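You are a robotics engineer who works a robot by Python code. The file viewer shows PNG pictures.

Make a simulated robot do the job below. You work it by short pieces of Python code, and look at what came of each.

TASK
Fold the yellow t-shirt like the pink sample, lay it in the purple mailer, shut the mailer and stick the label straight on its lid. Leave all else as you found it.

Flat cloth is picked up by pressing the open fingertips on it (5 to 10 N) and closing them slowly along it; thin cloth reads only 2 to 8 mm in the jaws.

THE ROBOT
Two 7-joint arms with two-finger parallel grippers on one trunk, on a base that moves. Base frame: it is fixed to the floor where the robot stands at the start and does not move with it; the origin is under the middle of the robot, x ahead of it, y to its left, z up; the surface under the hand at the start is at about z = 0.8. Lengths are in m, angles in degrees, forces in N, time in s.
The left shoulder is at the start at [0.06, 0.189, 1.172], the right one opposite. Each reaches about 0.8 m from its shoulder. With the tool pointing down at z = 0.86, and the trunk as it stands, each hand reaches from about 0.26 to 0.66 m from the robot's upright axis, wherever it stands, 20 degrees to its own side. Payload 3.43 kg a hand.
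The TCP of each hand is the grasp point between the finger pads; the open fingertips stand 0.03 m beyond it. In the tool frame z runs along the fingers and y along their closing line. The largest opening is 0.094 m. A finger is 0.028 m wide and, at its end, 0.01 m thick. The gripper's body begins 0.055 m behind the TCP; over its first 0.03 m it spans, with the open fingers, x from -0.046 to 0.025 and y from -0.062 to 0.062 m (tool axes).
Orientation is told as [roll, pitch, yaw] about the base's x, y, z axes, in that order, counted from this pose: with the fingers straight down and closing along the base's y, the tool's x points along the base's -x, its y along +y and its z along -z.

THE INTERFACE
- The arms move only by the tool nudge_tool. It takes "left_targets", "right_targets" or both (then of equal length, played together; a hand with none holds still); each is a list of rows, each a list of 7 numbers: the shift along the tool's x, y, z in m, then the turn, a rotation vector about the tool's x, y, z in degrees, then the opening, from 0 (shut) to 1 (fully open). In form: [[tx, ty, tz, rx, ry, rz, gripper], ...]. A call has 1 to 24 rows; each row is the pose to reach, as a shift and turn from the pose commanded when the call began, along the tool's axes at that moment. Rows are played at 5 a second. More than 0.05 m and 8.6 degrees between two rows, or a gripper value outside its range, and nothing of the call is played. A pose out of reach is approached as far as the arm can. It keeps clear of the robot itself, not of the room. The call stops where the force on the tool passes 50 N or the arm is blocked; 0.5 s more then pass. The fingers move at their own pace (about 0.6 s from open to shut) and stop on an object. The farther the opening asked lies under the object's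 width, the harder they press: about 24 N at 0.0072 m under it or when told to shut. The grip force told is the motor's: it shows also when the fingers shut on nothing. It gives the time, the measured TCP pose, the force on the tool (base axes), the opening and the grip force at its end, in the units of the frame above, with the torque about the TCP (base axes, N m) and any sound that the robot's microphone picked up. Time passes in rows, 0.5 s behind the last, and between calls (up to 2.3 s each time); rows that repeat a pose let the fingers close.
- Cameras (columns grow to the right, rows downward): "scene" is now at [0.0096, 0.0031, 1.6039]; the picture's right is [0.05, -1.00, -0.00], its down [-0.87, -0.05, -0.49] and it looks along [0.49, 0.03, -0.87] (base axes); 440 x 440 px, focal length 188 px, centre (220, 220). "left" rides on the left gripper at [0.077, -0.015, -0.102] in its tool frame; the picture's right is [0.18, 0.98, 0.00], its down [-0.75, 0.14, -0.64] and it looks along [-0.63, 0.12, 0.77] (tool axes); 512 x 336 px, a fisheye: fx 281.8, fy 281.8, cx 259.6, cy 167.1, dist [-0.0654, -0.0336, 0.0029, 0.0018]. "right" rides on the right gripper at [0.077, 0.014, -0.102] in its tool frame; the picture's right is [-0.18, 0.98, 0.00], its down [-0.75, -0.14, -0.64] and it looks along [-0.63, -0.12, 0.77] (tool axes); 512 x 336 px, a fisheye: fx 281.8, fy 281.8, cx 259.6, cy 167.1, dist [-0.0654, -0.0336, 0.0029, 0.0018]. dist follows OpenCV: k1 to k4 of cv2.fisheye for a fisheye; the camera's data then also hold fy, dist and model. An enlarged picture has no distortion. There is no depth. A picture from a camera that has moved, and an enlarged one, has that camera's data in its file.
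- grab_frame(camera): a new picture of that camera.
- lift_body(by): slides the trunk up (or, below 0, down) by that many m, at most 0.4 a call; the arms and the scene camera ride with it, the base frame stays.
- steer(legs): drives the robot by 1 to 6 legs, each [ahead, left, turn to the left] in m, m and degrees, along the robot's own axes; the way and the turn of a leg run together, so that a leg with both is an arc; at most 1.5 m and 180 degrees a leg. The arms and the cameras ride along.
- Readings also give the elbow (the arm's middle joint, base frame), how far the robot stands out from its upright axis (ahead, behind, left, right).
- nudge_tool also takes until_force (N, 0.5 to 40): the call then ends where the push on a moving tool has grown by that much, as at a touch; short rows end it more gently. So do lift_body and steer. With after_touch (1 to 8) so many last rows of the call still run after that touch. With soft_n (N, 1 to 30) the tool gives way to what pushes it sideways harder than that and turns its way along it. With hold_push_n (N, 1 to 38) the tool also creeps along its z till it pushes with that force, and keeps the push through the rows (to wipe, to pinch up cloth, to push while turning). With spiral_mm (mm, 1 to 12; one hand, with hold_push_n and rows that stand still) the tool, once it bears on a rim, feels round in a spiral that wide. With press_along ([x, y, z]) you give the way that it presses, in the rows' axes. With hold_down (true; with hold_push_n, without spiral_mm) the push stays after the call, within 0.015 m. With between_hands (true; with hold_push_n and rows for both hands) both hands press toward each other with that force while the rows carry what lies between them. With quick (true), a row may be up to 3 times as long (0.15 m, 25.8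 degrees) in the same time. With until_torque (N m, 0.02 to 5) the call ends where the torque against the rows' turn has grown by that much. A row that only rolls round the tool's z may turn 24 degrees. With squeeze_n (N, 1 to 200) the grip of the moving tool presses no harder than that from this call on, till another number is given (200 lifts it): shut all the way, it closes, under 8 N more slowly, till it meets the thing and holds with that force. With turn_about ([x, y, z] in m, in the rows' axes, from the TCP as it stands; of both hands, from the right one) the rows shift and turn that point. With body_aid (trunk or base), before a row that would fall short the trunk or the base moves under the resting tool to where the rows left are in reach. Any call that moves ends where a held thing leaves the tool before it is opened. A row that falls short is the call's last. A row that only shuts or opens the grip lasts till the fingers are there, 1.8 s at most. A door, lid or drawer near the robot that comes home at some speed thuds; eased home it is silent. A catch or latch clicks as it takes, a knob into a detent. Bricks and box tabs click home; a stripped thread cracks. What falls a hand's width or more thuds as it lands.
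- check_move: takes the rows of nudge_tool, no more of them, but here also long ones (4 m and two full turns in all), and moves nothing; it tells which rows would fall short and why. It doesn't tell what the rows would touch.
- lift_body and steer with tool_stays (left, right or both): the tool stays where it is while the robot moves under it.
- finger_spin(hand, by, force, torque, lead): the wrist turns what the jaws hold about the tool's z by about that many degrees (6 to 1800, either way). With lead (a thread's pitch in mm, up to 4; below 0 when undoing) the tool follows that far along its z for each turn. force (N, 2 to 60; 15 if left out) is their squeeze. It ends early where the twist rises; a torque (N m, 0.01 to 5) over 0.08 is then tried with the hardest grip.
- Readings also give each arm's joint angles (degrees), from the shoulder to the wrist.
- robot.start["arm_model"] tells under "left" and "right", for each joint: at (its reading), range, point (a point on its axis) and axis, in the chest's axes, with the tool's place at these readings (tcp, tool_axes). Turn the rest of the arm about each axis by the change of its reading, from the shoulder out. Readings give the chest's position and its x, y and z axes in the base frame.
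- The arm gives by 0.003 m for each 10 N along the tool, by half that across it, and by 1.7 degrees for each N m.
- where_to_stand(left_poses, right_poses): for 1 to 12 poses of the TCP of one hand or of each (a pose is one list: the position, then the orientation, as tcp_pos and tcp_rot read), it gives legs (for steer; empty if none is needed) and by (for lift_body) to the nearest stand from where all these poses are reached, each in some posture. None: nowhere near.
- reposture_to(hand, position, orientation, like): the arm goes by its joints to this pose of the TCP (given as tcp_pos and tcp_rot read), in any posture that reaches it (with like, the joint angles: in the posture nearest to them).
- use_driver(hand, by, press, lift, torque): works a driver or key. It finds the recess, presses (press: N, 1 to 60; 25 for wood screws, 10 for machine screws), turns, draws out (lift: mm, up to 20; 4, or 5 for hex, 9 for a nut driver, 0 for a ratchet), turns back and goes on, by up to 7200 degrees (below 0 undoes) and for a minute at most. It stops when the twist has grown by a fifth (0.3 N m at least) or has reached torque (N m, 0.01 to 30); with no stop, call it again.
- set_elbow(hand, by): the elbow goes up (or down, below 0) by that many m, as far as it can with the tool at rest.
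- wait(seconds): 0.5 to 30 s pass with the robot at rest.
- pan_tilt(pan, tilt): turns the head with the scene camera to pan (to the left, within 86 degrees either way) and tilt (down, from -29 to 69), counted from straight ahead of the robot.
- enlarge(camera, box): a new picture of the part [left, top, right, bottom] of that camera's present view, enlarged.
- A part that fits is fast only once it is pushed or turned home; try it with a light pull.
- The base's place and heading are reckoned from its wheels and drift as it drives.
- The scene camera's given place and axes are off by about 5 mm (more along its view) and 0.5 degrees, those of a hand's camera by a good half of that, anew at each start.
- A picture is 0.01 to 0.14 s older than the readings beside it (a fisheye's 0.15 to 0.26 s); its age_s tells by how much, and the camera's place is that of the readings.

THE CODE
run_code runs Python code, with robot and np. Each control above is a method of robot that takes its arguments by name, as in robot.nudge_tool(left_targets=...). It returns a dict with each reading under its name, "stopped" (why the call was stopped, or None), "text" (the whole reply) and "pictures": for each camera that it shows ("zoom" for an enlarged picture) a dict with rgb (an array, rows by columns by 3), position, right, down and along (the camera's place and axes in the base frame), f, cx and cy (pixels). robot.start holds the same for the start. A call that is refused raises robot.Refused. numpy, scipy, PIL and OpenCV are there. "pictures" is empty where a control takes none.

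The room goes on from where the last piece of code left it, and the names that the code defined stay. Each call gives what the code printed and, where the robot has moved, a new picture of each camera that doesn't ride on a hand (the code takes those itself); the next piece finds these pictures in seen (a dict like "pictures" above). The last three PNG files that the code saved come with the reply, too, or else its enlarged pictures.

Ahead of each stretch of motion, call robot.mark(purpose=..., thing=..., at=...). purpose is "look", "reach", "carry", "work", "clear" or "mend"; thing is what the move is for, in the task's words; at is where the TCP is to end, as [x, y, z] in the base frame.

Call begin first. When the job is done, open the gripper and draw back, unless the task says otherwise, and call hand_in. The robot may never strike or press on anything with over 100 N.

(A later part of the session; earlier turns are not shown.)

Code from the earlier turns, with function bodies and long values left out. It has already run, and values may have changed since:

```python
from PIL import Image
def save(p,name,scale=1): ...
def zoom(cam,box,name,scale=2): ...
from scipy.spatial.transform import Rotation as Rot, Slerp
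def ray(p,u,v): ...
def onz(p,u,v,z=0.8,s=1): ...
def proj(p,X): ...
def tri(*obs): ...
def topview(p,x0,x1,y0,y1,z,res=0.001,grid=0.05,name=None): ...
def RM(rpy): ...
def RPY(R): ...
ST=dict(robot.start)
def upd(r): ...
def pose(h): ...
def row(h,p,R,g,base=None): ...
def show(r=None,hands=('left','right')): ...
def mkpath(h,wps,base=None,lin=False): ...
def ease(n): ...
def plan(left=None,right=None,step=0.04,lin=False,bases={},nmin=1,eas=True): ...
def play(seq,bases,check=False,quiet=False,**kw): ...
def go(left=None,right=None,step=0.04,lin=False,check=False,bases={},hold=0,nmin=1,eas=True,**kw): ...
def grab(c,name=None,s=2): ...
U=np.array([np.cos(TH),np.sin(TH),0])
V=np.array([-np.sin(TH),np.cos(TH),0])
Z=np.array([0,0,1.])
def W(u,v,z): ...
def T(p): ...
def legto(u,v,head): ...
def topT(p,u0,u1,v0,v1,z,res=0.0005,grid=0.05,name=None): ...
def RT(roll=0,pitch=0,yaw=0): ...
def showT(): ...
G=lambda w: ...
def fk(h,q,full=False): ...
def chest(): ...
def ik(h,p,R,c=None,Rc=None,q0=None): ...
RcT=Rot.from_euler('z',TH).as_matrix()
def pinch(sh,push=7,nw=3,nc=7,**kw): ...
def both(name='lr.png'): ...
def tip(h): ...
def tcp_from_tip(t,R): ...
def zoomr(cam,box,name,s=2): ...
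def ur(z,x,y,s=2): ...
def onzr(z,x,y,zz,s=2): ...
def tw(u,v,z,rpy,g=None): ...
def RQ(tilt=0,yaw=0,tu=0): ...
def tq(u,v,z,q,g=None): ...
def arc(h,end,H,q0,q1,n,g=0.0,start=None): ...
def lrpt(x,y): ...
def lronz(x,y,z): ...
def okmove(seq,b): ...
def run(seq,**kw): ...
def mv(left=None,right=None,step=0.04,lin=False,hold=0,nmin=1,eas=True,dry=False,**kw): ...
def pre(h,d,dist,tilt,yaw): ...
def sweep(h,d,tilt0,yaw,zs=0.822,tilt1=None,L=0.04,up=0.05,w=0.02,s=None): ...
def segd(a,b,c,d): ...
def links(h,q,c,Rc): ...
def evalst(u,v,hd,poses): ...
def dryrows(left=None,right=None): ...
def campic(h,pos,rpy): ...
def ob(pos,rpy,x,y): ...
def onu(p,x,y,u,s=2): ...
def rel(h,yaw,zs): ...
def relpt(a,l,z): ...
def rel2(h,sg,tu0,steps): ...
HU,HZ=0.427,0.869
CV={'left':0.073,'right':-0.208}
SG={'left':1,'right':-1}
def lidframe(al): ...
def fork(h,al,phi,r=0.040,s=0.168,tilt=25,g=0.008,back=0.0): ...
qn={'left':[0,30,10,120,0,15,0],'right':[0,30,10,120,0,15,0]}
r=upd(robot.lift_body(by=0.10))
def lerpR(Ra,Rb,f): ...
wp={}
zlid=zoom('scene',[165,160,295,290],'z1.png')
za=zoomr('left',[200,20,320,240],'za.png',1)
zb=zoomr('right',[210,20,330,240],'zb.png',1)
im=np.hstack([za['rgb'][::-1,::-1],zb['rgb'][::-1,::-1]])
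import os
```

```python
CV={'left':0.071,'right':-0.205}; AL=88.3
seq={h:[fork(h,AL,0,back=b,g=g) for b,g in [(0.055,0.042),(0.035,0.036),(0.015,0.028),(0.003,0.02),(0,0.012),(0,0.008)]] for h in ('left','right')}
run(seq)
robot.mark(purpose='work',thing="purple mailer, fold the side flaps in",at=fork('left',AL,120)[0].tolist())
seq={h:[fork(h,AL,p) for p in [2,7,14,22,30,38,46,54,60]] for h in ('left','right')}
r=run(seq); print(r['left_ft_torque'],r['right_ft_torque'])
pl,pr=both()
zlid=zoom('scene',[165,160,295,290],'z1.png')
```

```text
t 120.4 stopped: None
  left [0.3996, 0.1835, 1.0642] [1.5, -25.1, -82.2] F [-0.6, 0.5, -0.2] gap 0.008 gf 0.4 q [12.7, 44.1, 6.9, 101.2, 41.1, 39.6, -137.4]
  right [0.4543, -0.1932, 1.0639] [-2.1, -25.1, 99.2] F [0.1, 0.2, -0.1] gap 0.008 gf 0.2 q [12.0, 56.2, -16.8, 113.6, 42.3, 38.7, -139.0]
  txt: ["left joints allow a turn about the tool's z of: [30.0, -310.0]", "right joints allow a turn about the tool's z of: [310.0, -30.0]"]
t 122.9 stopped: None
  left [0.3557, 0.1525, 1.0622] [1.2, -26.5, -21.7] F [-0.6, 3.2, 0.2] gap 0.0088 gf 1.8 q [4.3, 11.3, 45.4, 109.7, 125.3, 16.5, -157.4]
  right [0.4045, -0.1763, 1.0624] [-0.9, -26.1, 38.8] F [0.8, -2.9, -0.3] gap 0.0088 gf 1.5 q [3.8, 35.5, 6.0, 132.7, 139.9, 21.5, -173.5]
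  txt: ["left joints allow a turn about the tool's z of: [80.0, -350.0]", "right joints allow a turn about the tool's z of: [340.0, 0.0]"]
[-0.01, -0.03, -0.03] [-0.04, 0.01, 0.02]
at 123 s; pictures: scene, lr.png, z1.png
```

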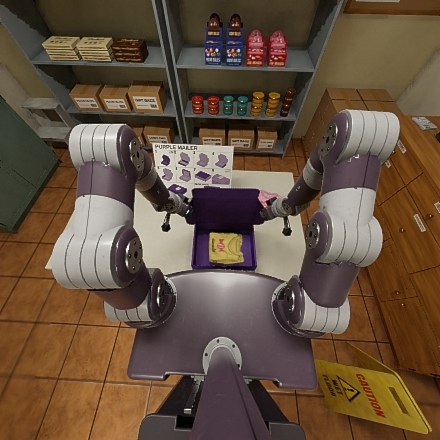

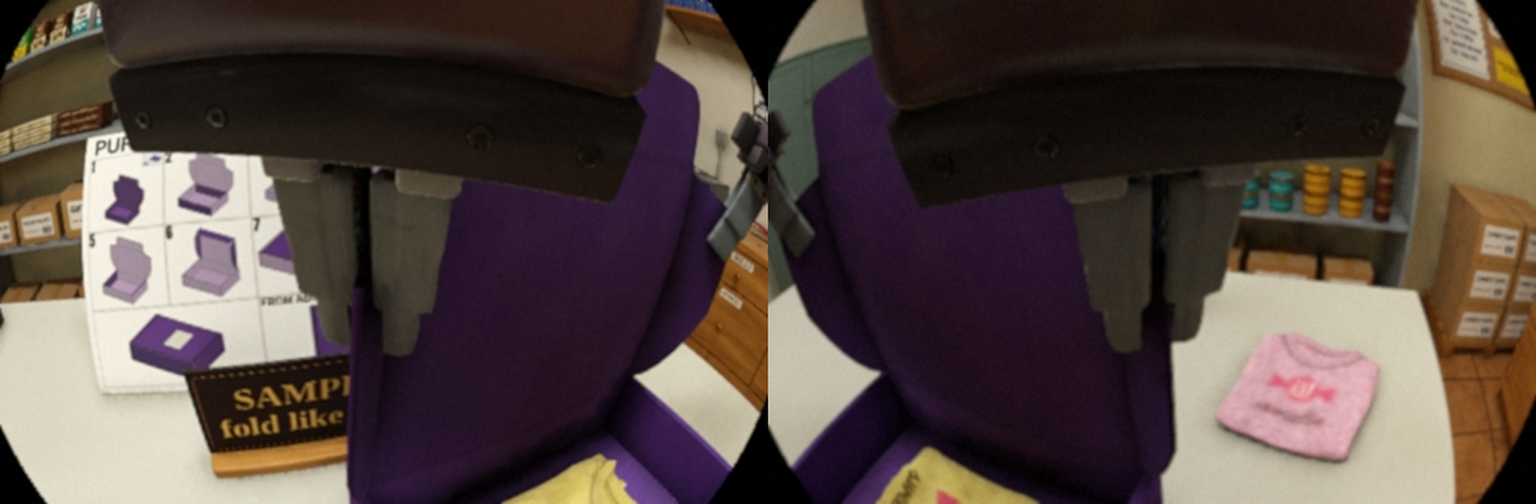

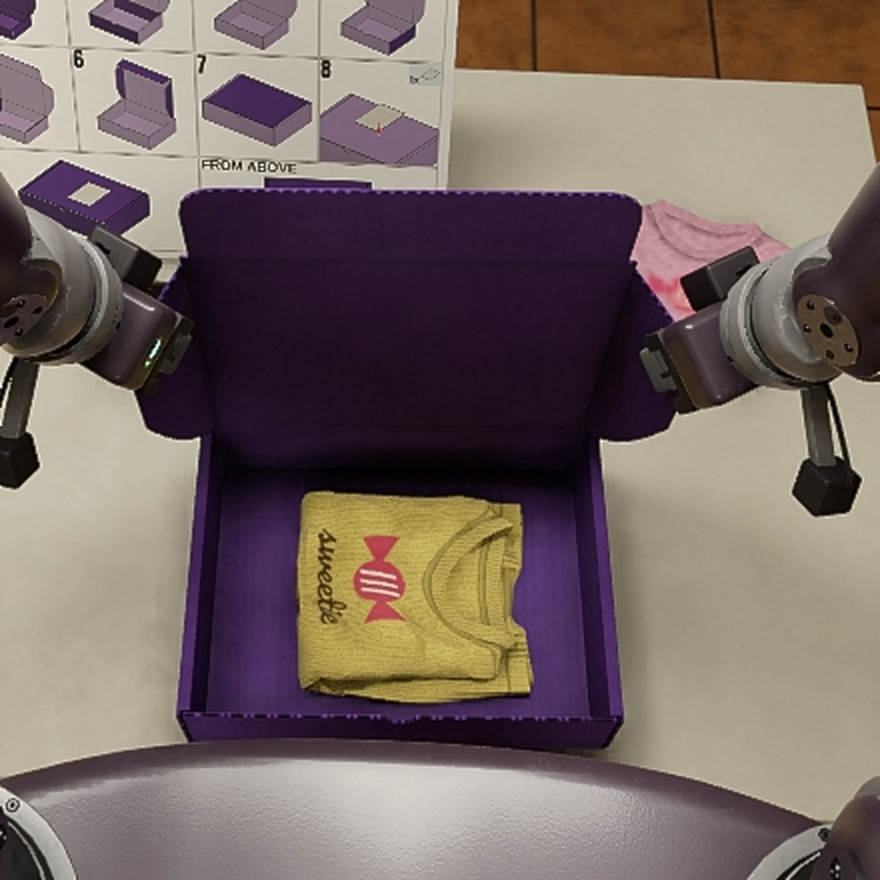

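```python
def dryseq(seq): b={h:pose(h) for h in seq}; ok=okmove(seq,b); print(ok); return ok
seqA={h:[fork(h,AL,p) for p in [64,71,79,87,95,103,110,116,120]] for h in ('left','right')}
dryseq(seqA)
for h in ('left','right'):
    q=ST[h+'_joint angles']
    for p in (70,80,90,100,110,120):
        x=fork(h,AL,p); q,e1,e2=ik(h,x[0],x[1],q0=q); print(h,p,q,e1,e2)
```

```text
True
left 70 [  -0.4    4.5   54.7  105.2  141.    12.7 -159.2] 0.0 0.0
left 80 [  -5.5  -10.2   74.7   92.5  156.4    3.9 -160.2] 0.0 0.0
left 90 [-10.7 -16.   82.7  86.3  98.   -5.  -88.1] 0.0 0.0
left 100 [-15.5 -14.   81.6  84.9 104.9 -11.5 -81.6] 0.0 0.0
left 110 [-19.6 -10.4  79.5  82.8 112.2 -17.7 -76.1] 0.0 0.0
left 120 [-22.8  -6.   76.8  79.8 119.5 -23.7 -71.4] 0.0 0.0
right 70 [  -0.9   15.9   38.   115.6  151.1   17.  -170. ] 0.0 0.0
right 80 [  -5.9   -6.1   69.5   95.5  162.     5.8 -166.3] 0.0 0.0
right 90 [-11.  -16.   83.3  85.2 104.3  -4.9 -94.8] 0.0 0.0
right 100 [-15.8 -15.   83.6  82.8 110.4 -11.6 -87.7] 0.0 0.0
right 110 [-19.9 -12.1  82.5  79.8 116.7 -18.1 -81.3] 0.0 0.0
right 120 [-23.1  -8.   80.5  76.2 123.  -24.4 -75.7] 0.0 0.0
at 123 s; pictures: scene
```

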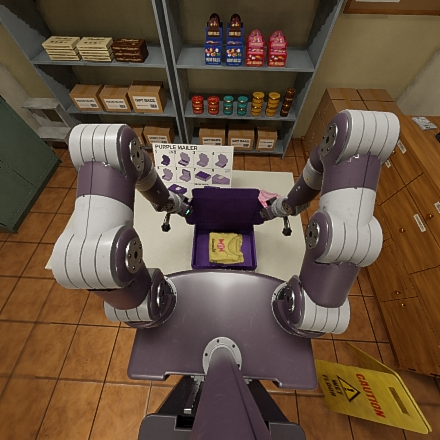

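```python
r=run(seqA); print(r['left_ft_torque'],r['right_ft_torque'])
pl,pr=both()
zlid=zoom('scene',[165,160,295,290],'z1.png')
```

```text
t 127.4 stopped: None
  left [0.3648, 0.0993, 1.0622] [-1.2, -26.6, 38.7] F [-0.6, 3.2, -0.7] gap 0.0085 gf 1.6 q [-22.7, -6.2, 77.8, 79.6, 117.6, -23.1, -69.7]
  right [0.3981, -0.121, 1.0631] [1.0, -26.6, -22.4] F [0.8, -2.8, -0.9] gap 0.0085 gf 0.5 q [-23.5, -0.4, 69.4, 84.8, 112.4, -22.3, -63.6]
  txt: ["left joints allow a turn about the tool's z of: [150.0, -260.0]", "right joints allow a turn about the tool's z of: [260.0, -150.0]"]
[-0.02, -0.03, -0.04] [0.06, 0.01, -0.02]
at 127 s; pictures: scene, lr.png, z1.png
```

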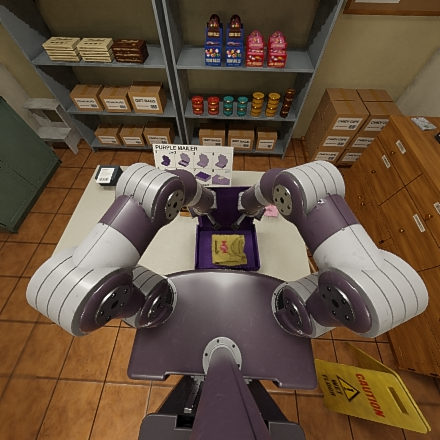

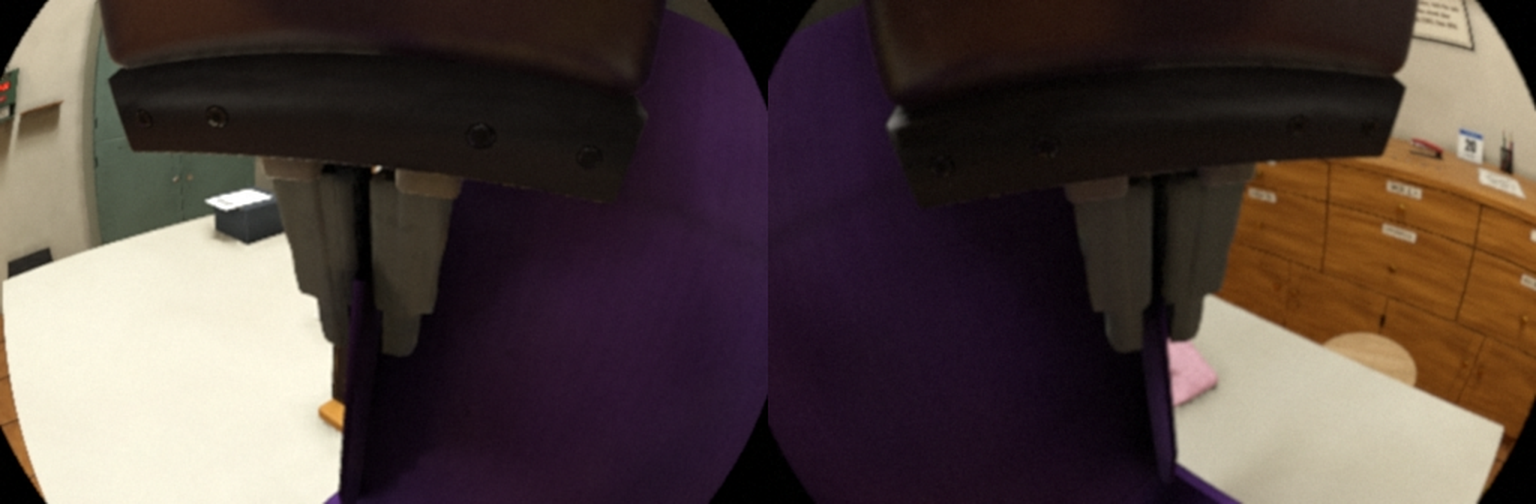

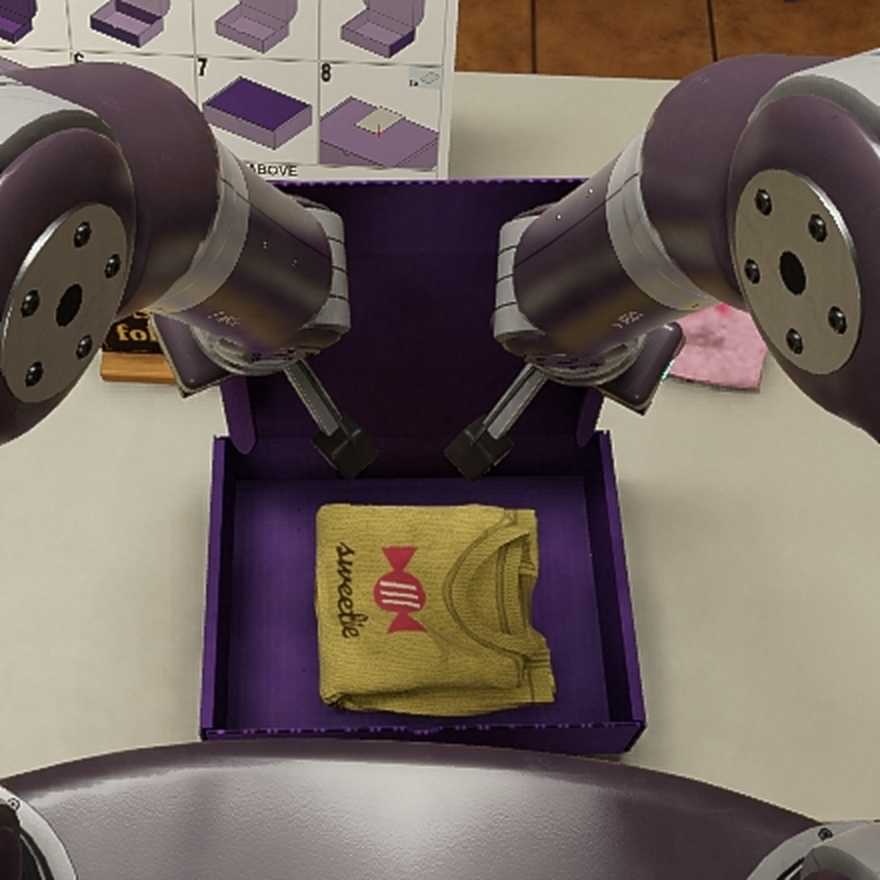

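```python
def boxpose(z,pts,zt=0.869):
    P_={k:T(onz(z,*q,zt,2)) for k,q in pts.items()}
    for k,v in P_.items(): print('  ',k,v)
    return P_
bp=boxpose(zlid,dict(FL=(201,732),FR=(646,721),BL=(215,437),BR=(609,432)))
seq={h:[fork(h,AL,p) for p in [116,109,101,96,96,96]] for h in ('left','right')}
r=run(seq); print(r['left_ft_torque'],r['right_ft_torque'])
pl,pr=both()
zlid=zoom('scene',[165,160,295,290],'z1.png')
```

```text
FL [0.1804 0.0631 0.869 ]
   FR [ 0.2015 -0.2365  0.869 ]
   BL [0.4044 0.0775 0.869 ]
   BR [ 0.4224 -0.2215  0.869 ]
t 128.7 stopped: None
  left [0.3564, 0.1176, 1.0635] [0.1, -26.5, 13.8] F [-0.9, 1.7, 0.5] gap 0.0085 gf 0.4 q [-13.7, -13.8, 81.4, 85.8, 99.2, -8.8, -81.7]
  right [0.395, -0.1426, 1.0631] [0.4, -26.6, 2.5] F [0.6, -1.6, -0.4] gap 0.0083 gf 0.8 q [-14.0, -11.3, 78.5, 87.4, 89.9, -8.2, -72.4]
  txt: ["left joints allow a turn about the tool's z of: [160.0, -270.0]", "right joints allow a turn about the tool's z of: [270.0, -160.0]"]
[-0.01, -0.04, -0.02] [0.02, 0.05, -0.01]
at 129 s; pictures: scene, lr.png, z1.png
```

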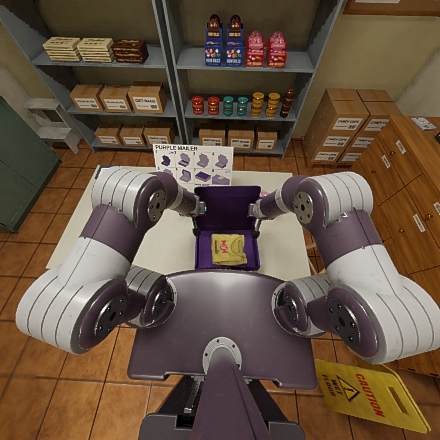

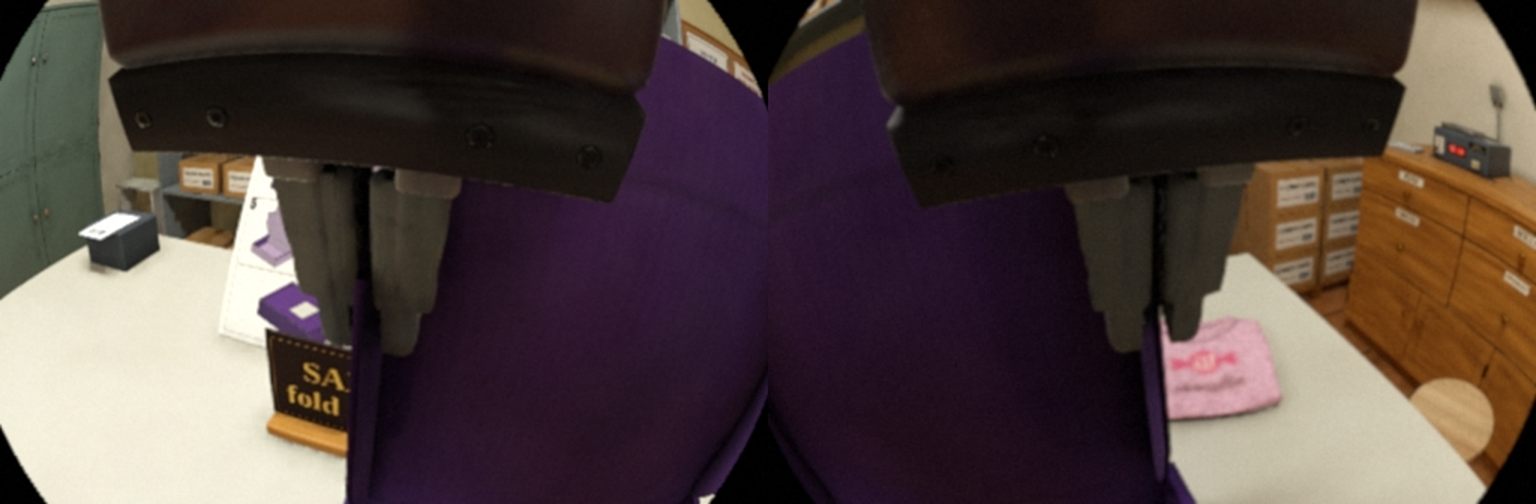

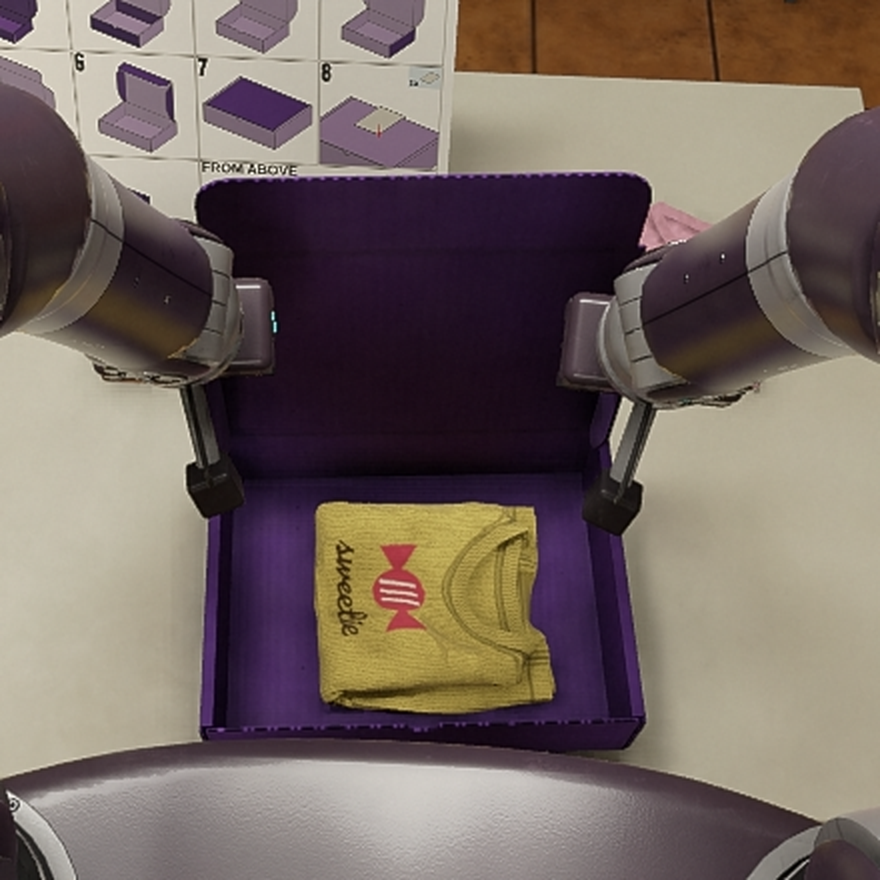

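```python
bp=boxpose(zlid,dict(FL=(201,730),FR=(647,719)))
bpB=dict(BL=np.array([0.4044,0.0775,0.869]),BR=np.array([0.4224,-0.2215,0.869]))
yawb=np.degrees(np.arctan2(bp['FR'][0]-bp['FL'][0],bp['FL'][1]-bp['FR'][1])); print('box yaw',yawb)
for u in (0.40,0.41,0.42,0.43): print(u,onu(zlid,643,247,u),onu(zlid,420,174,u))
showT()
def rotabout(p,R,c,axis,deg):
    Q=Rot.from_rotvec(np.array(axis)*np.radians(deg)).as_matrix(); return c+Q@(p-c),Q@R
for ub in (-0.14,-0.18,-0.22):
  for dz in (0.0,0.05,0.1):
    c=W(ub,-0.064,1.1715+dz); q=ST['left_joint angles']; out=[]
    for al in (88,70,55,40,30,22):
        p,R,g=fork('left',al,97); q,e1,e2=ik('left',p,R,c,RcT,q); out.append('%d e%.0f %s'%(al,e1,np.round(q).astype(int).tolist()))
    p,R,g=fork('left',22,97,back=0.085); q,e1,e2=ik('left',p,R,c,RcT,q); out.append('bk e%.0f %s'%(e1,np.round(q).astype(int).tolist()))
    x=tq(0.442,-0.066,0.835,(0,0)); qb,e1,e2=ik('left',x[0],x[1],c,RcT,[-15,60,20,50,0,40,15]); out.append('back e%.0f q6 %.0f'%(e1,qb[5]))
    print(ub,dz,' | '.join([out[0]]+out[3:]))
```

```text
FL [0.1819 0.0631 0.869 ]
   FR [ 0.2031 -0.2374  0.869 ]
box yaw 4.028850119244375
0.4 [ 0.4    -0.1972  1.1337] [ 0.4    -0.0679  1.191 ]
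0.41 [ 0.41   -0.2002  1.1203] [ 0.41   -0.0681  1.1789]
0.42 [ 0.42   -0.2033  1.1069] [ 0.42   -0.0682  1.1668]
0.43 [ 0.43   -0.2063  1.0935] [ 0.43   -0.0683  1.1547]
  left uvz [0.3698 0.0643 1.0635] rpyT [  0.1 -26.5   5.4]
  right uvz [ 0.3699 -0.1988  1.0631] rpyT [  0.4 -26.6  -5.9]
-0.14 0.0 88 e0 [-11, 0, 49, 84, 158, -22, -143] | 40 e0 [-29, 3, 93, 95, 31, -84, 11] | 30 e0 [-33, 27, 93, 81, 37, -101, 18] | 22 e0 [-35, 44, 93, 65, 40, -110, 20] | bk e0 [-76, 50, 93, 69, 82, -98, 38] | back e0 q6 53
-0.14 0.05 88 e0 [-11, 12, 40, 93, 139, -12, -123] | 40 e0 [-29, 20, 93, 83, 31, -88, 14] | 30 e0 [-33, 42, 93, 66, 37, -102, 18] | 22 e0 [-35, 60, 89, 52, 40, -109, 20] | bk e0 [-76, 63, 93, 52, 82, -97, 34] | back e0 q6 53
-0.14 0.1 88 e0 [-11, 12, 56, 81, 127, -10, -110] | 40 e0 [-29, 35, 93, 69, 31, -90, 15] | 30 e0 [-33, 57, 90, 52, 37, -101, 18] | 22 e0 [-35, 76, 83, 40, 40, -107, 18] | bk e0 [-76, 79, 88, 37, 81, -97, 30] | back e2 q6 53
-0.18 0.0 88 e0 [-10, 9, 45, 76, 162, -25, -148] | 40 e0 [-23, 3, 93, 87, 26, -78, 7] | 30 e0 [-26, 25, 93, 75, 28, -96, 12] | 22 e0 [-26, 42, 93, 60, 30, -106, 14] | bk e0 [-52, 48, 93, 67, 60, -108, 30] | back e8 q6 53
-0.18 0.05 88 e0 [-10, 15, 46, 77, 155, -18, -140] | 40 e0 [-23, 19, 93, 76, 25, -82, 9] | 30 e0 [-26, 40, 93, 61, 28, -97, 12] | 22 e0 [-26, 58, 89, 47, 30, -105, 14] | bk e0 [-52, 62, 93, 50, 59, -106, 27] | back e10 q6 53
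-0.18 0.1 88 e0 [-10, 20, 50, 74, 143, -13, -128] | 40 e0 [-23, 34, 93, 63, 25, -84, 10] | 30 e0 [-26, 56, 90, 47, 28, -96, 12] | 22 e0 [-26, 74, 82, 35, 30, -103, 13] | bk e0 [-52, 77, 89, 34, 58, -104, 24] | back e15 q6 53
-0.22 0.0 88 e0 [-9, 31, 13, 87, 162, -24, -149] | 40 e0 [-19, 4, 93, 78, 22, -71, 4] | 30 e0 [-21, 25, 93, 67, 23, -89, 8] | 22 e0 [-21, 42, 92, 54, 24, -100, 10] | bk e0 [-38, 45, 93, 64, 43, -109, 21] | back e19 q6 53
-0.22 0.05 88 e0 [-9, 22, 45, 65, 162, -23, -148] | 40 e0 [-19, 20, 93, 68, 22, -75, 6] | 30 e0 [-21, 39, 93, 53, 23, -90, 8] | 22 e0 [-21, 58, 88, 41, 24, -99, 9] | bk e0 [-38, 59, 93, 47, 43, -107, 19] | back e24 q6 53
-0.22 0.1 88 e0 [-9, 29, 43, 67, 154, -16, -140] | 40 e26 [1, 20, 93, 60, 162, 53, -165] | 30 e38 [1, 30, 93, 51, 162, 53, -166] | 22 e52 [1, 42, 93, 37, 162, 53, -166] | bk e56 [1, 27, 93, 64, 162, 53, -168] | back e33 q6 52
at 129 s; pictures: none, as the robot has not moved
```

```python
def lidpts(al,fold=0):
    e,n=lidframe(al); f=np.radians(fold); d=e*np.cos(f)+n*np.sin(f); H=W(HU,0,HZ)
    return np.array([H+V*v+e*s for v in np.linspace(-0.205,0.07,12) for s in (0.1,0.16,0.225)]+[H+V*v+e*0.225+d*k for v in np.linspace(-0.2,0.066,12) for k in (0.03,0.065)])
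def clr(h,q,c,Rc,pts):
    m=1
    for a,b,r in links(h,q,c,Rc)[:3]:
        t=np.linspace(0,1,15)[:,None]; S=a+(b-a)*t; m=min(m,np.linalg.norm(S[:,None]-pts[None],axis=2).min()-r)
    return m
for ub in (-0.14,-0.18):
  for dz in (-0.18,-0.12,-0.06,0):
    c=W(ub,-0.064,1.1715+dz); out=[]; q=np.array([-10,10,40,80,20,-30,0.])
    for al,tl,bk in [(22,25,0.085),(22,25,0),(30,25,0),(45,25,0),(60,25,0),(75,25,0),(88,25,0)]:
        p,R,g=fork('left',al,97,tilt=tl,back=bk); q,e1,e2=ik('left',p,R,c,RcT,q); out.append('%d e%.0f c%.3f %s'%(al,e1,clr('left',q,c,RcT,lidpts(al)),np.round(q[1:6]).astype(int).tolist()))
    x=tq(0.442,-0.066,0.835,(0,0)); qb,e1,e2=ik('left',x[0],x[1],c,RcT,[-15,60,20,50,0,40,15]); out.append('back e%.0f'%(e1))
    print(ub,dz,' | '.join(out))
```

```text
-0.14 -0.18 22 e0 c0.163 [-1, 83, 123, 81, -97] | 22 e0 c0.072 [1, 76, 119, 39, -105] | 30 e0 c0.100 [-8, 63, 132, 36, -90] | 45 e0 c0.126 [-16, 34, 143, 35, -54] | 60 e0 c0.126 [-11, 10, 138, 62, -22] | 75 e0 c0.126 [2, -3, 122, 149, -24] | 88 e2 c0.128 [17, -12, 105, 162, -45] | back e10
-0.14 -0.12 22 e0 c0.157 [13, 92, 104, 82, -98] | 22 e0 c0.061 [14, 85, 103, 40, -109] | 30 e0 c0.086 [4, 74, 118, 36, -98] | 45 e0 c0.125 [-11, 51, 135, 31, -65] | 60 e0 c0.126 [-12, 30, 133, 41, -30] | 75 e0 c0.126 [6, -1, 128, 122, -14] | 88 e1 c0.127 [21, -12, 113, 162, -34] | back e5
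-0.14 -0.06 22 e0 c0.154 [32, 93, 87, 82, -98] | 22 e0 c0.051 [31, 86, 87, 41, -112] | 30 e0 c0.075 [19, 80, 104, 37, -103] | 45 e0 c0.117 [2, 60, 126, 29, -77] | 60 e0 c0.126 [-6, 40, 129, 30, -41] | 75 e0 c0.126 [10, 8, 129, 67, -13] | 88 e0 c0.126 [22, -4, 114, 160, -24] | back e2
-0.14 0 22 e0 c0.152 [52, 89, 73, 83, -98] | 22 e0 c0.048 [49, 84, 73, 41, -113] | 30 e0 c0.069 [36, 81, 89, 38, -106] | 45 e0 c0.107 [16, 67, 114, 28, -85] | 60 e0 c0.126 [4, 49, 123, 24, -52] | 75 e0 c0.126 [9, 28, 120, 40, -19] | 88 e0 c0.126 [27, 0, 116, 144, -14] | back e0
-0.18 -0.18 22 e0 c0.151 [-7, 85, 119, 57, -102] | 22 e0 c0.087 [-2, 78, 111, 30, -98] | 30 e0 c0.111 [-11, 67, 122, 28, -83] | 45 e0 c0.126 [-16, 41, 131, 31, -49] | 60 e0 c0.126 [-7, 15, 129, 60, -19] | 75 e0 c0.126 [7, 0, 113, 153, -25] | 88 e2 c0.129 [24, -12, 95, 162, -47] | back e15
-0.18 -0.12 22 e0 c0.137 [9, 93, 102, 58, -106] | 22 e0 c0.075 [12, 85, 96, 30, -104] | 30 e0 c0.098 [1, 76, 110, 28, -91] | 45 e0 c0.126 [-12, 56, 124, 27, -59] | 60 e0 c0.126 [-10, 35, 122, 41, -26] | 75 e0 c0.126 [11, 2, 119, 131, -15] | 88 e2 c0.127 [27, -12, 103, 162, -37] | back e11
-0.18 -0.06 22 e0 c0.127 [30, 93, 85, 60, -108] | 22 e0 c0.065 [30, 85, 83, 31, -108] | 30 e0 c0.087 [18, 79, 98, 29, -98] | 45 e0 c0.122 [1, 62, 117, 24, -70] | 60 e0 c0.126 [-4, 44, 118, 29, -35] | 75 e0 c0.126 [16, 6, 122, 78, -11] | 88 e0 c0.126 [32, -12, 109, 162, -27] | back e9
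-0.18 0 22 e0 c0.127 [48, 92, 68, 60, -108] | 22 e0 c0.064 [47, 84, 68, 31, -109] | 30 e0 c0.081 [33, 82, 83, 29, -100] | 45 e0 c0.117 [13, 69, 106, 24, -77] | 60 e0 c0.126 [4, 53, 112, 24, -44] | 75 e0 c0.126 [14, 27, 112, 46, -15] | 88 e0 c0.126 [30, 4, 104, 155, -18] | back e8
at 129 s; pictures: none, as the robot has not moved
```

```python
robot.mark(purpose='work',thing="purple mailer, swing the lid down with the side flaps held in",at=fork('left',22,97)[0].tolist())
r=upd(robot.steer(legs=[[-0.10,0,0]],tool_stays='both')); show(r); print(r['robot x, y, heading']); showT()
seq={h:[(*pose(h),0.0)]*3 for h in ('left','right')}
r=play(seq,{h:pose(h) for h in seq},squeeze_n=14)
pl,pr=both()
zlid=zoom('scene',[170,150,285,265],'z1.png')
```

```text
t 131.3 stopped: None
  left [0.3534, 0.1161, 1.0631] [0.1, -26.5, 13.9] F [-0.7, 1.8, -0.8] gap 0.0085 gf 0.2 q [-10.1, 20.1, 46.9, 85.3, 106.0, -7.5, -91.6]
  right [0.3915, -0.1445, 1.063] [0.4, -26.6, 2.2] F [0.0, -1.3, -0.7] gap 0.0083 gf 0.8 q [-10.3, 23.3, 41.4, 88.6, 96.4, -6.7, -82.1]
[-0.144, -0.0875, 7.7]
  left uvz [0.3666 0.0632 1.0631] rpyT [  0.1 -26.5   5.5]
  right uvz [ 0.3662 -0.2001  1.063 ] rpyT [  0.4 -26.6  -6.2]
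t 132.9 stopped: None
  left [0.3538, 0.1165, 1.063] [0.0, -26.5, 13.9] F [-0.7, 2.3, 0.0] gap 0.007 gf 15.0 q [-10.0, 20.1, 46.7, 85.4, 106.0, -7.4, -91.7]
  right [0.3919, -0.1444, 1.0628] [0.3, -26.5, 2.2] F [0.8, -2.4, 0.0] gap 0.0065 gf 14.6 q [-10.4, 23.3, 41.3, 88.8, 96.5, -6.8, -82.1]
  txt: ["left joints allow a turn about the tool's z of: [140.0, -320.0]", "right joints allow a turn about the tool's z of: [320.0, -140.0]"]
at 133 s; pictures: scene, lr.png, z1.png
```

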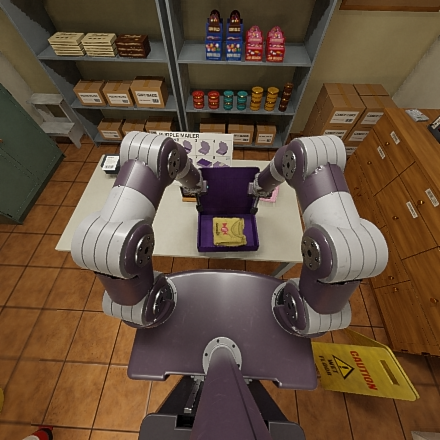

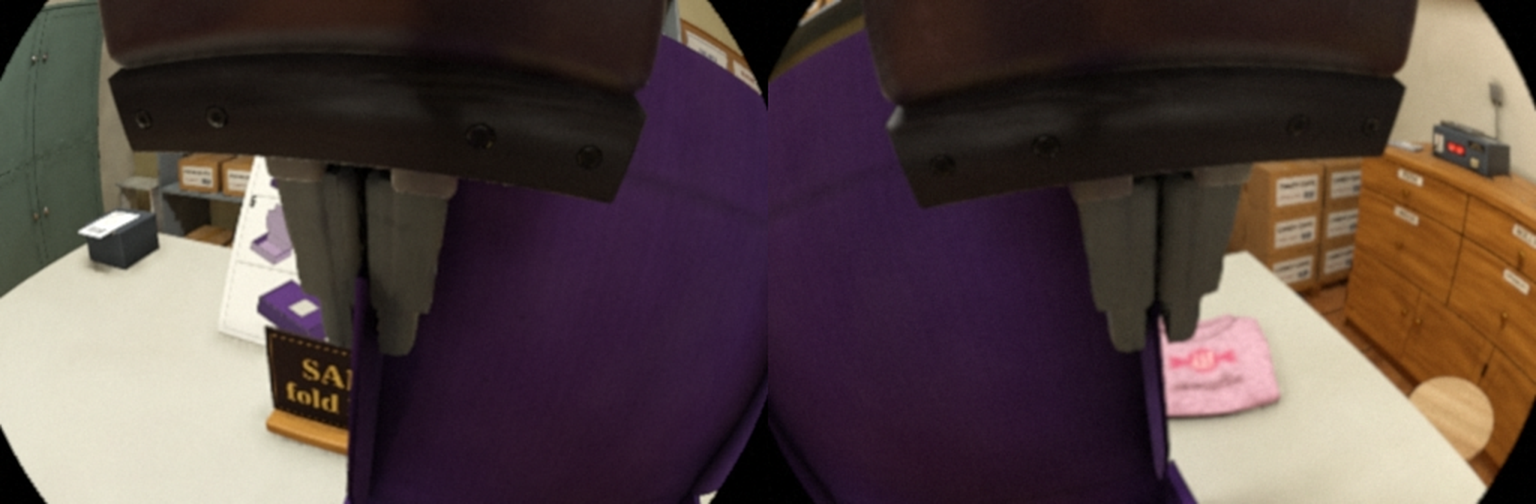

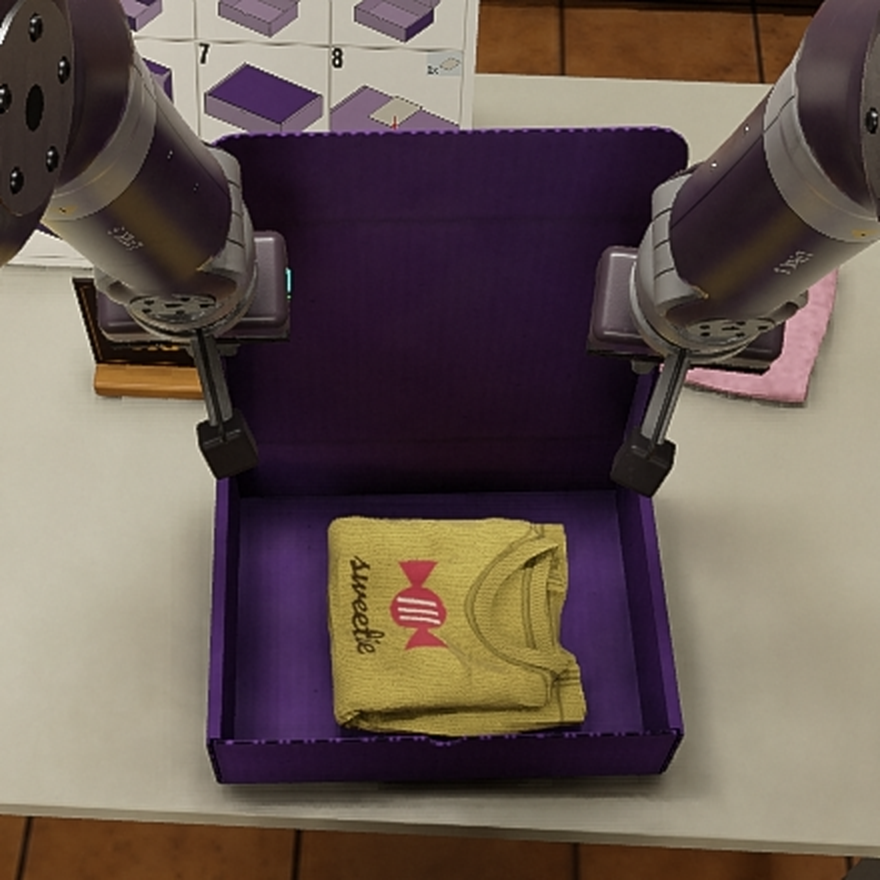

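```python
bp=boxpose(zlid,dict(FL=(207,741),FR=(683,729)))
print(T(onz(zlid,219,783,0.803,2)),T(onz(zlid,667,773,0.803,2)))
yawb=np.degrees(np.arctan2(bp['FR'][0]-bp['FL'][0],bp['FL'][1]-bp['FR'][1])); fc=(bp['FL']+bp['FR'])/2
a=np.radians(yawb); hc=fc+0.226*np.array([np.cos(a),np.sin(a),0]); print('yaw',yawb,'front',fc,'hinge',hc)
Hc=W(hc[0]+0.002,hc[1],0.869); Hax=np.cos(a)*V-np.sin(a)*U
Ht=W(0.428,-0.068,0.869)
P0={h:pose(h) for h in ('left','right')}
def lidpose(h,d,sq):
    p,R=P0[h]
    if h=='left': p,R=rotabout(p,R,W(0.411,0.0675,1.0),Z,3.0*sq)
    p,R=rotabout(p,R,Hc,Hax,-d); p,R=rotabout(p,R,Hc,Z,-yawb*sq)
    return (p+(Ht-Hc)*sq,R,0.0)
ds=[2,6,11,16,21,26,31,35,38,40]
seq={h:[lidpose(h,d,min(1,d/35)) for d in ds] for h in P0}
full={h:seq[h]+[lidpose(h,d,1) for d in (45,51,57,63,67,70)] for h in P0}
dryseq(full)
for h in P0: print(T(full[h][-1][0]),T(full[h][-1][1][:,2]))
```

```text
FL [0.1817 0.0628 0.869 ]
   FR [ 0.2027 -0.2374  0.869 ]
[0.1774 0.0613 0.803 ] [ 0.1973 -0.2383  0.803 ]
yaw 4.002345062457121 front [ 0.1922 -0.0873  0.869 ] hinge [ 0.4177 -0.0715  0.869 ]
True
[0.231  0.0681 0.895 ] [0.9931 0.035  0.1119]
[ 0.2247 -0.1926  0.8771] [ 0.9915 -0.0739  0.1074]
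at 133 s; pictures: scene
```

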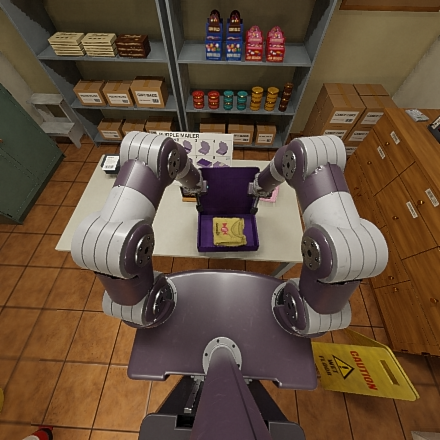

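```python
r=run(seq); showT(); print(r['left_ft_torque'],r['right_ft_torque'])
pl,pr=both()
zlid=zoom('scene',[170,165,285,280],'z1.png')
```

```text
t 135.4 stopped: None
  left [0.2569, 0.1073, 0.9903] [-7.6, -66.5, 18.7] F [-1.6, 2.7, -0.1] gap 0.007 gf 14.8 q [-19.0, 19.0, 93.9, 75.0, 20.6, -74.1, 6.3]
  right [0.2806, -0.1525, 0.9788] [17.2, -65.3, -14.6] F [1.4, -2.5, 3.5] gap 0.0065 gf 14.7 q [-26.1, 21.0, 95.8, 71.3, 28.2, -73.7, 11.9]
  txt: ["left joints allow a turn about the tool's z of: [180.0, -160.0]", "right joints allow a turn about the tool's z of: [160.0, -190.0]"]
  left uvz [0.2698 0.0686 0.9903] rpyT [ -7.6 -66.5  10.3]
  right uvz [ 0.2553 -0.1919  0.9788] rpyT [ 17.2 -65.3 -23. ]
[-0.05, -0.22, -0.1] [0.02, -0.01, -0.01]
at 135 s; pictures: scene, lr.png, z1.png
```

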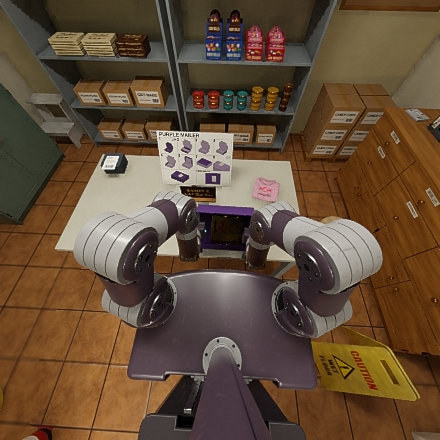

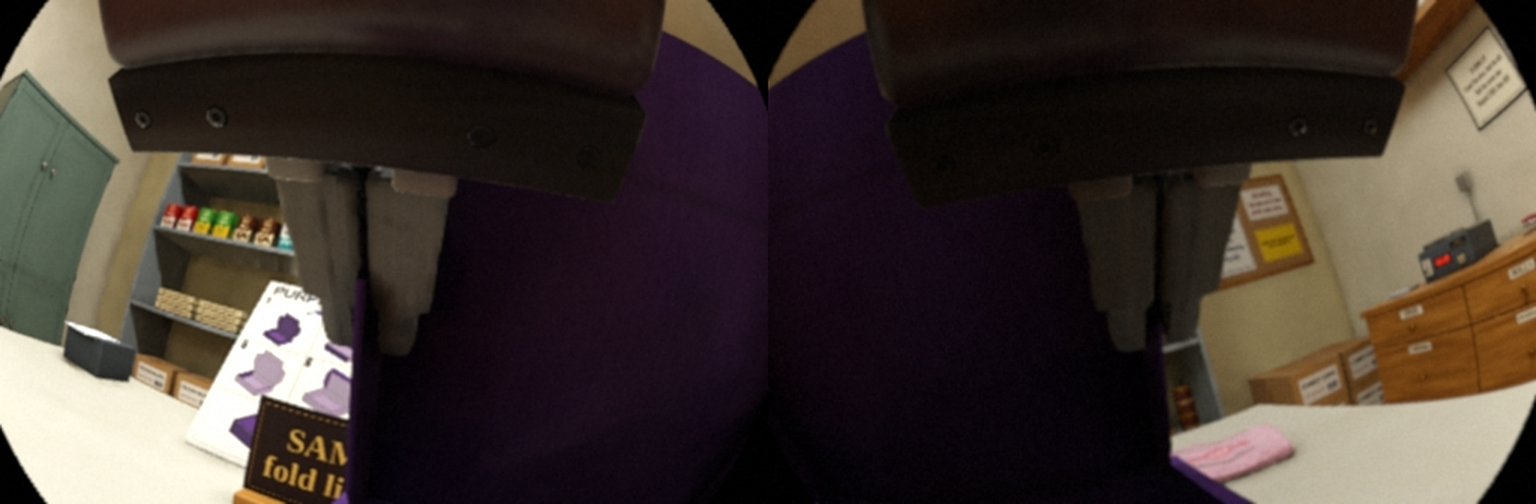

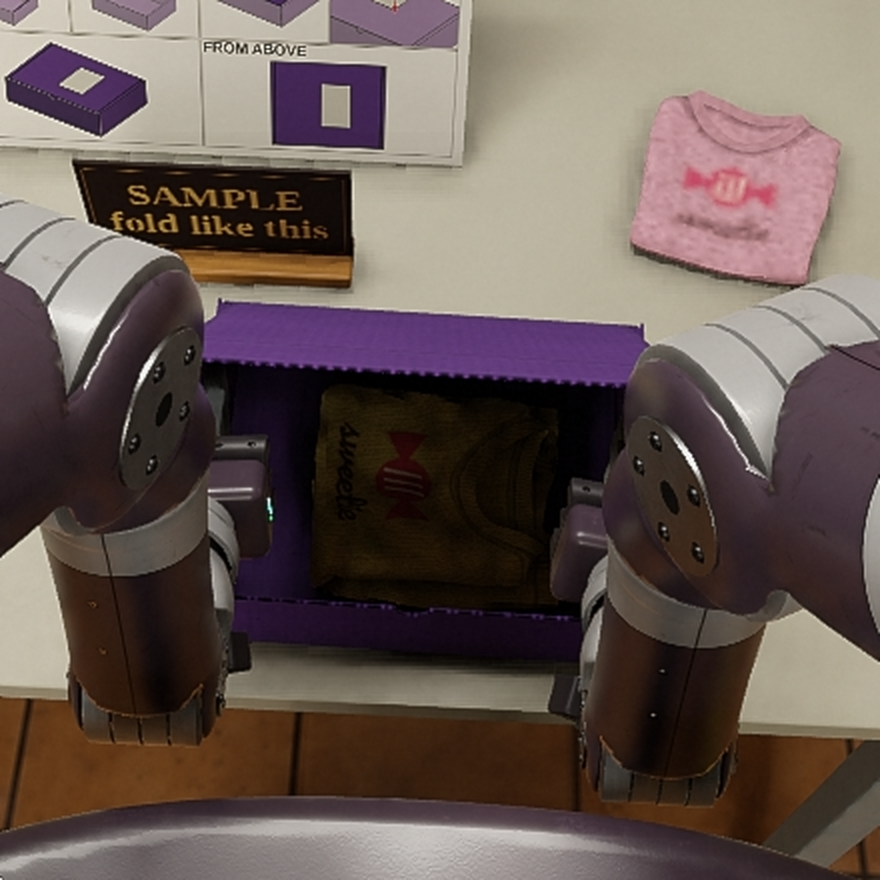

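```python
def lp2(h,d):
    p,R,g=lidpose(h,d,1); return (p+(0.002*Z if h=='right' else 0.0005*Z),R,g)
seq={h:[lp2(h,d) for d in (42,46,50,54,58,61,63.5,65)] for h in P0}
for h in P0: print(T(seq[h][-1][0]),T(seq[h][-1][1][:,2]))
r=run(seq); showT(); print(r['left_ft_torque'],r['right_ft_torque'])
pl,pr=both()
zlid=zoom('scene',[170,175,285,290],'z1.png')
```

```text
[0.234  0.0681 0.9125] [0.9991 0.035  0.0249]
[ 0.2262 -0.1926  0.8968] [ 0.9971 -0.0739  0.0206]
t 138.0 stopped: stopped in row 8 (right hand): the arm was blocked; the commanded pose is now the measured one
  left [0.2244, 0.1014, 0.9226] [-77.3, -85.9, 87.7] F [-1.5, 1.6, 0.4] gap 0.007 gf 14.5 q [-26.6, 64.6, 91.8, 38.9, 30.0, -102.6, 11.6]
  right [0.2538, -0.1581, 0.905] [81.1, -81.0, -77.4] F [0.6, -0.4, 1.6] gap 0.0065 gf 14.4 q [-34.1, 75.0, 73.7, 52.5, 39.8, -105.3, 22.3]
  txt: ["left joints allow a turn about the tool's z of: [190.0, 0.0]", "right joints allow a turn about the tool's z of: [20.0, -200.0]", 'the left forearm leant on something, up to 122 N', 'hardest press of base, trunk or arm so far: 113 N', 'stops so far: 1', 'stopped in row 8 (right hand): the arm was blocked; the commanded pose is now the measured one']
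  left uvz [0.2368 0.0675 0.9226] rpyT [-77.3 -85.9  79.3]
  right uvz [ 0.228  -0.1935  0.905 ] rpyT [ 81.1 -81.  -85.8]
[-0.02, 0.09, -0.18] [0.0, 0.06, -0.04]
at 138 s; hardest press of base, trunk or arm so far: 113 N; pictures: scene, lr.png, z1.png
```

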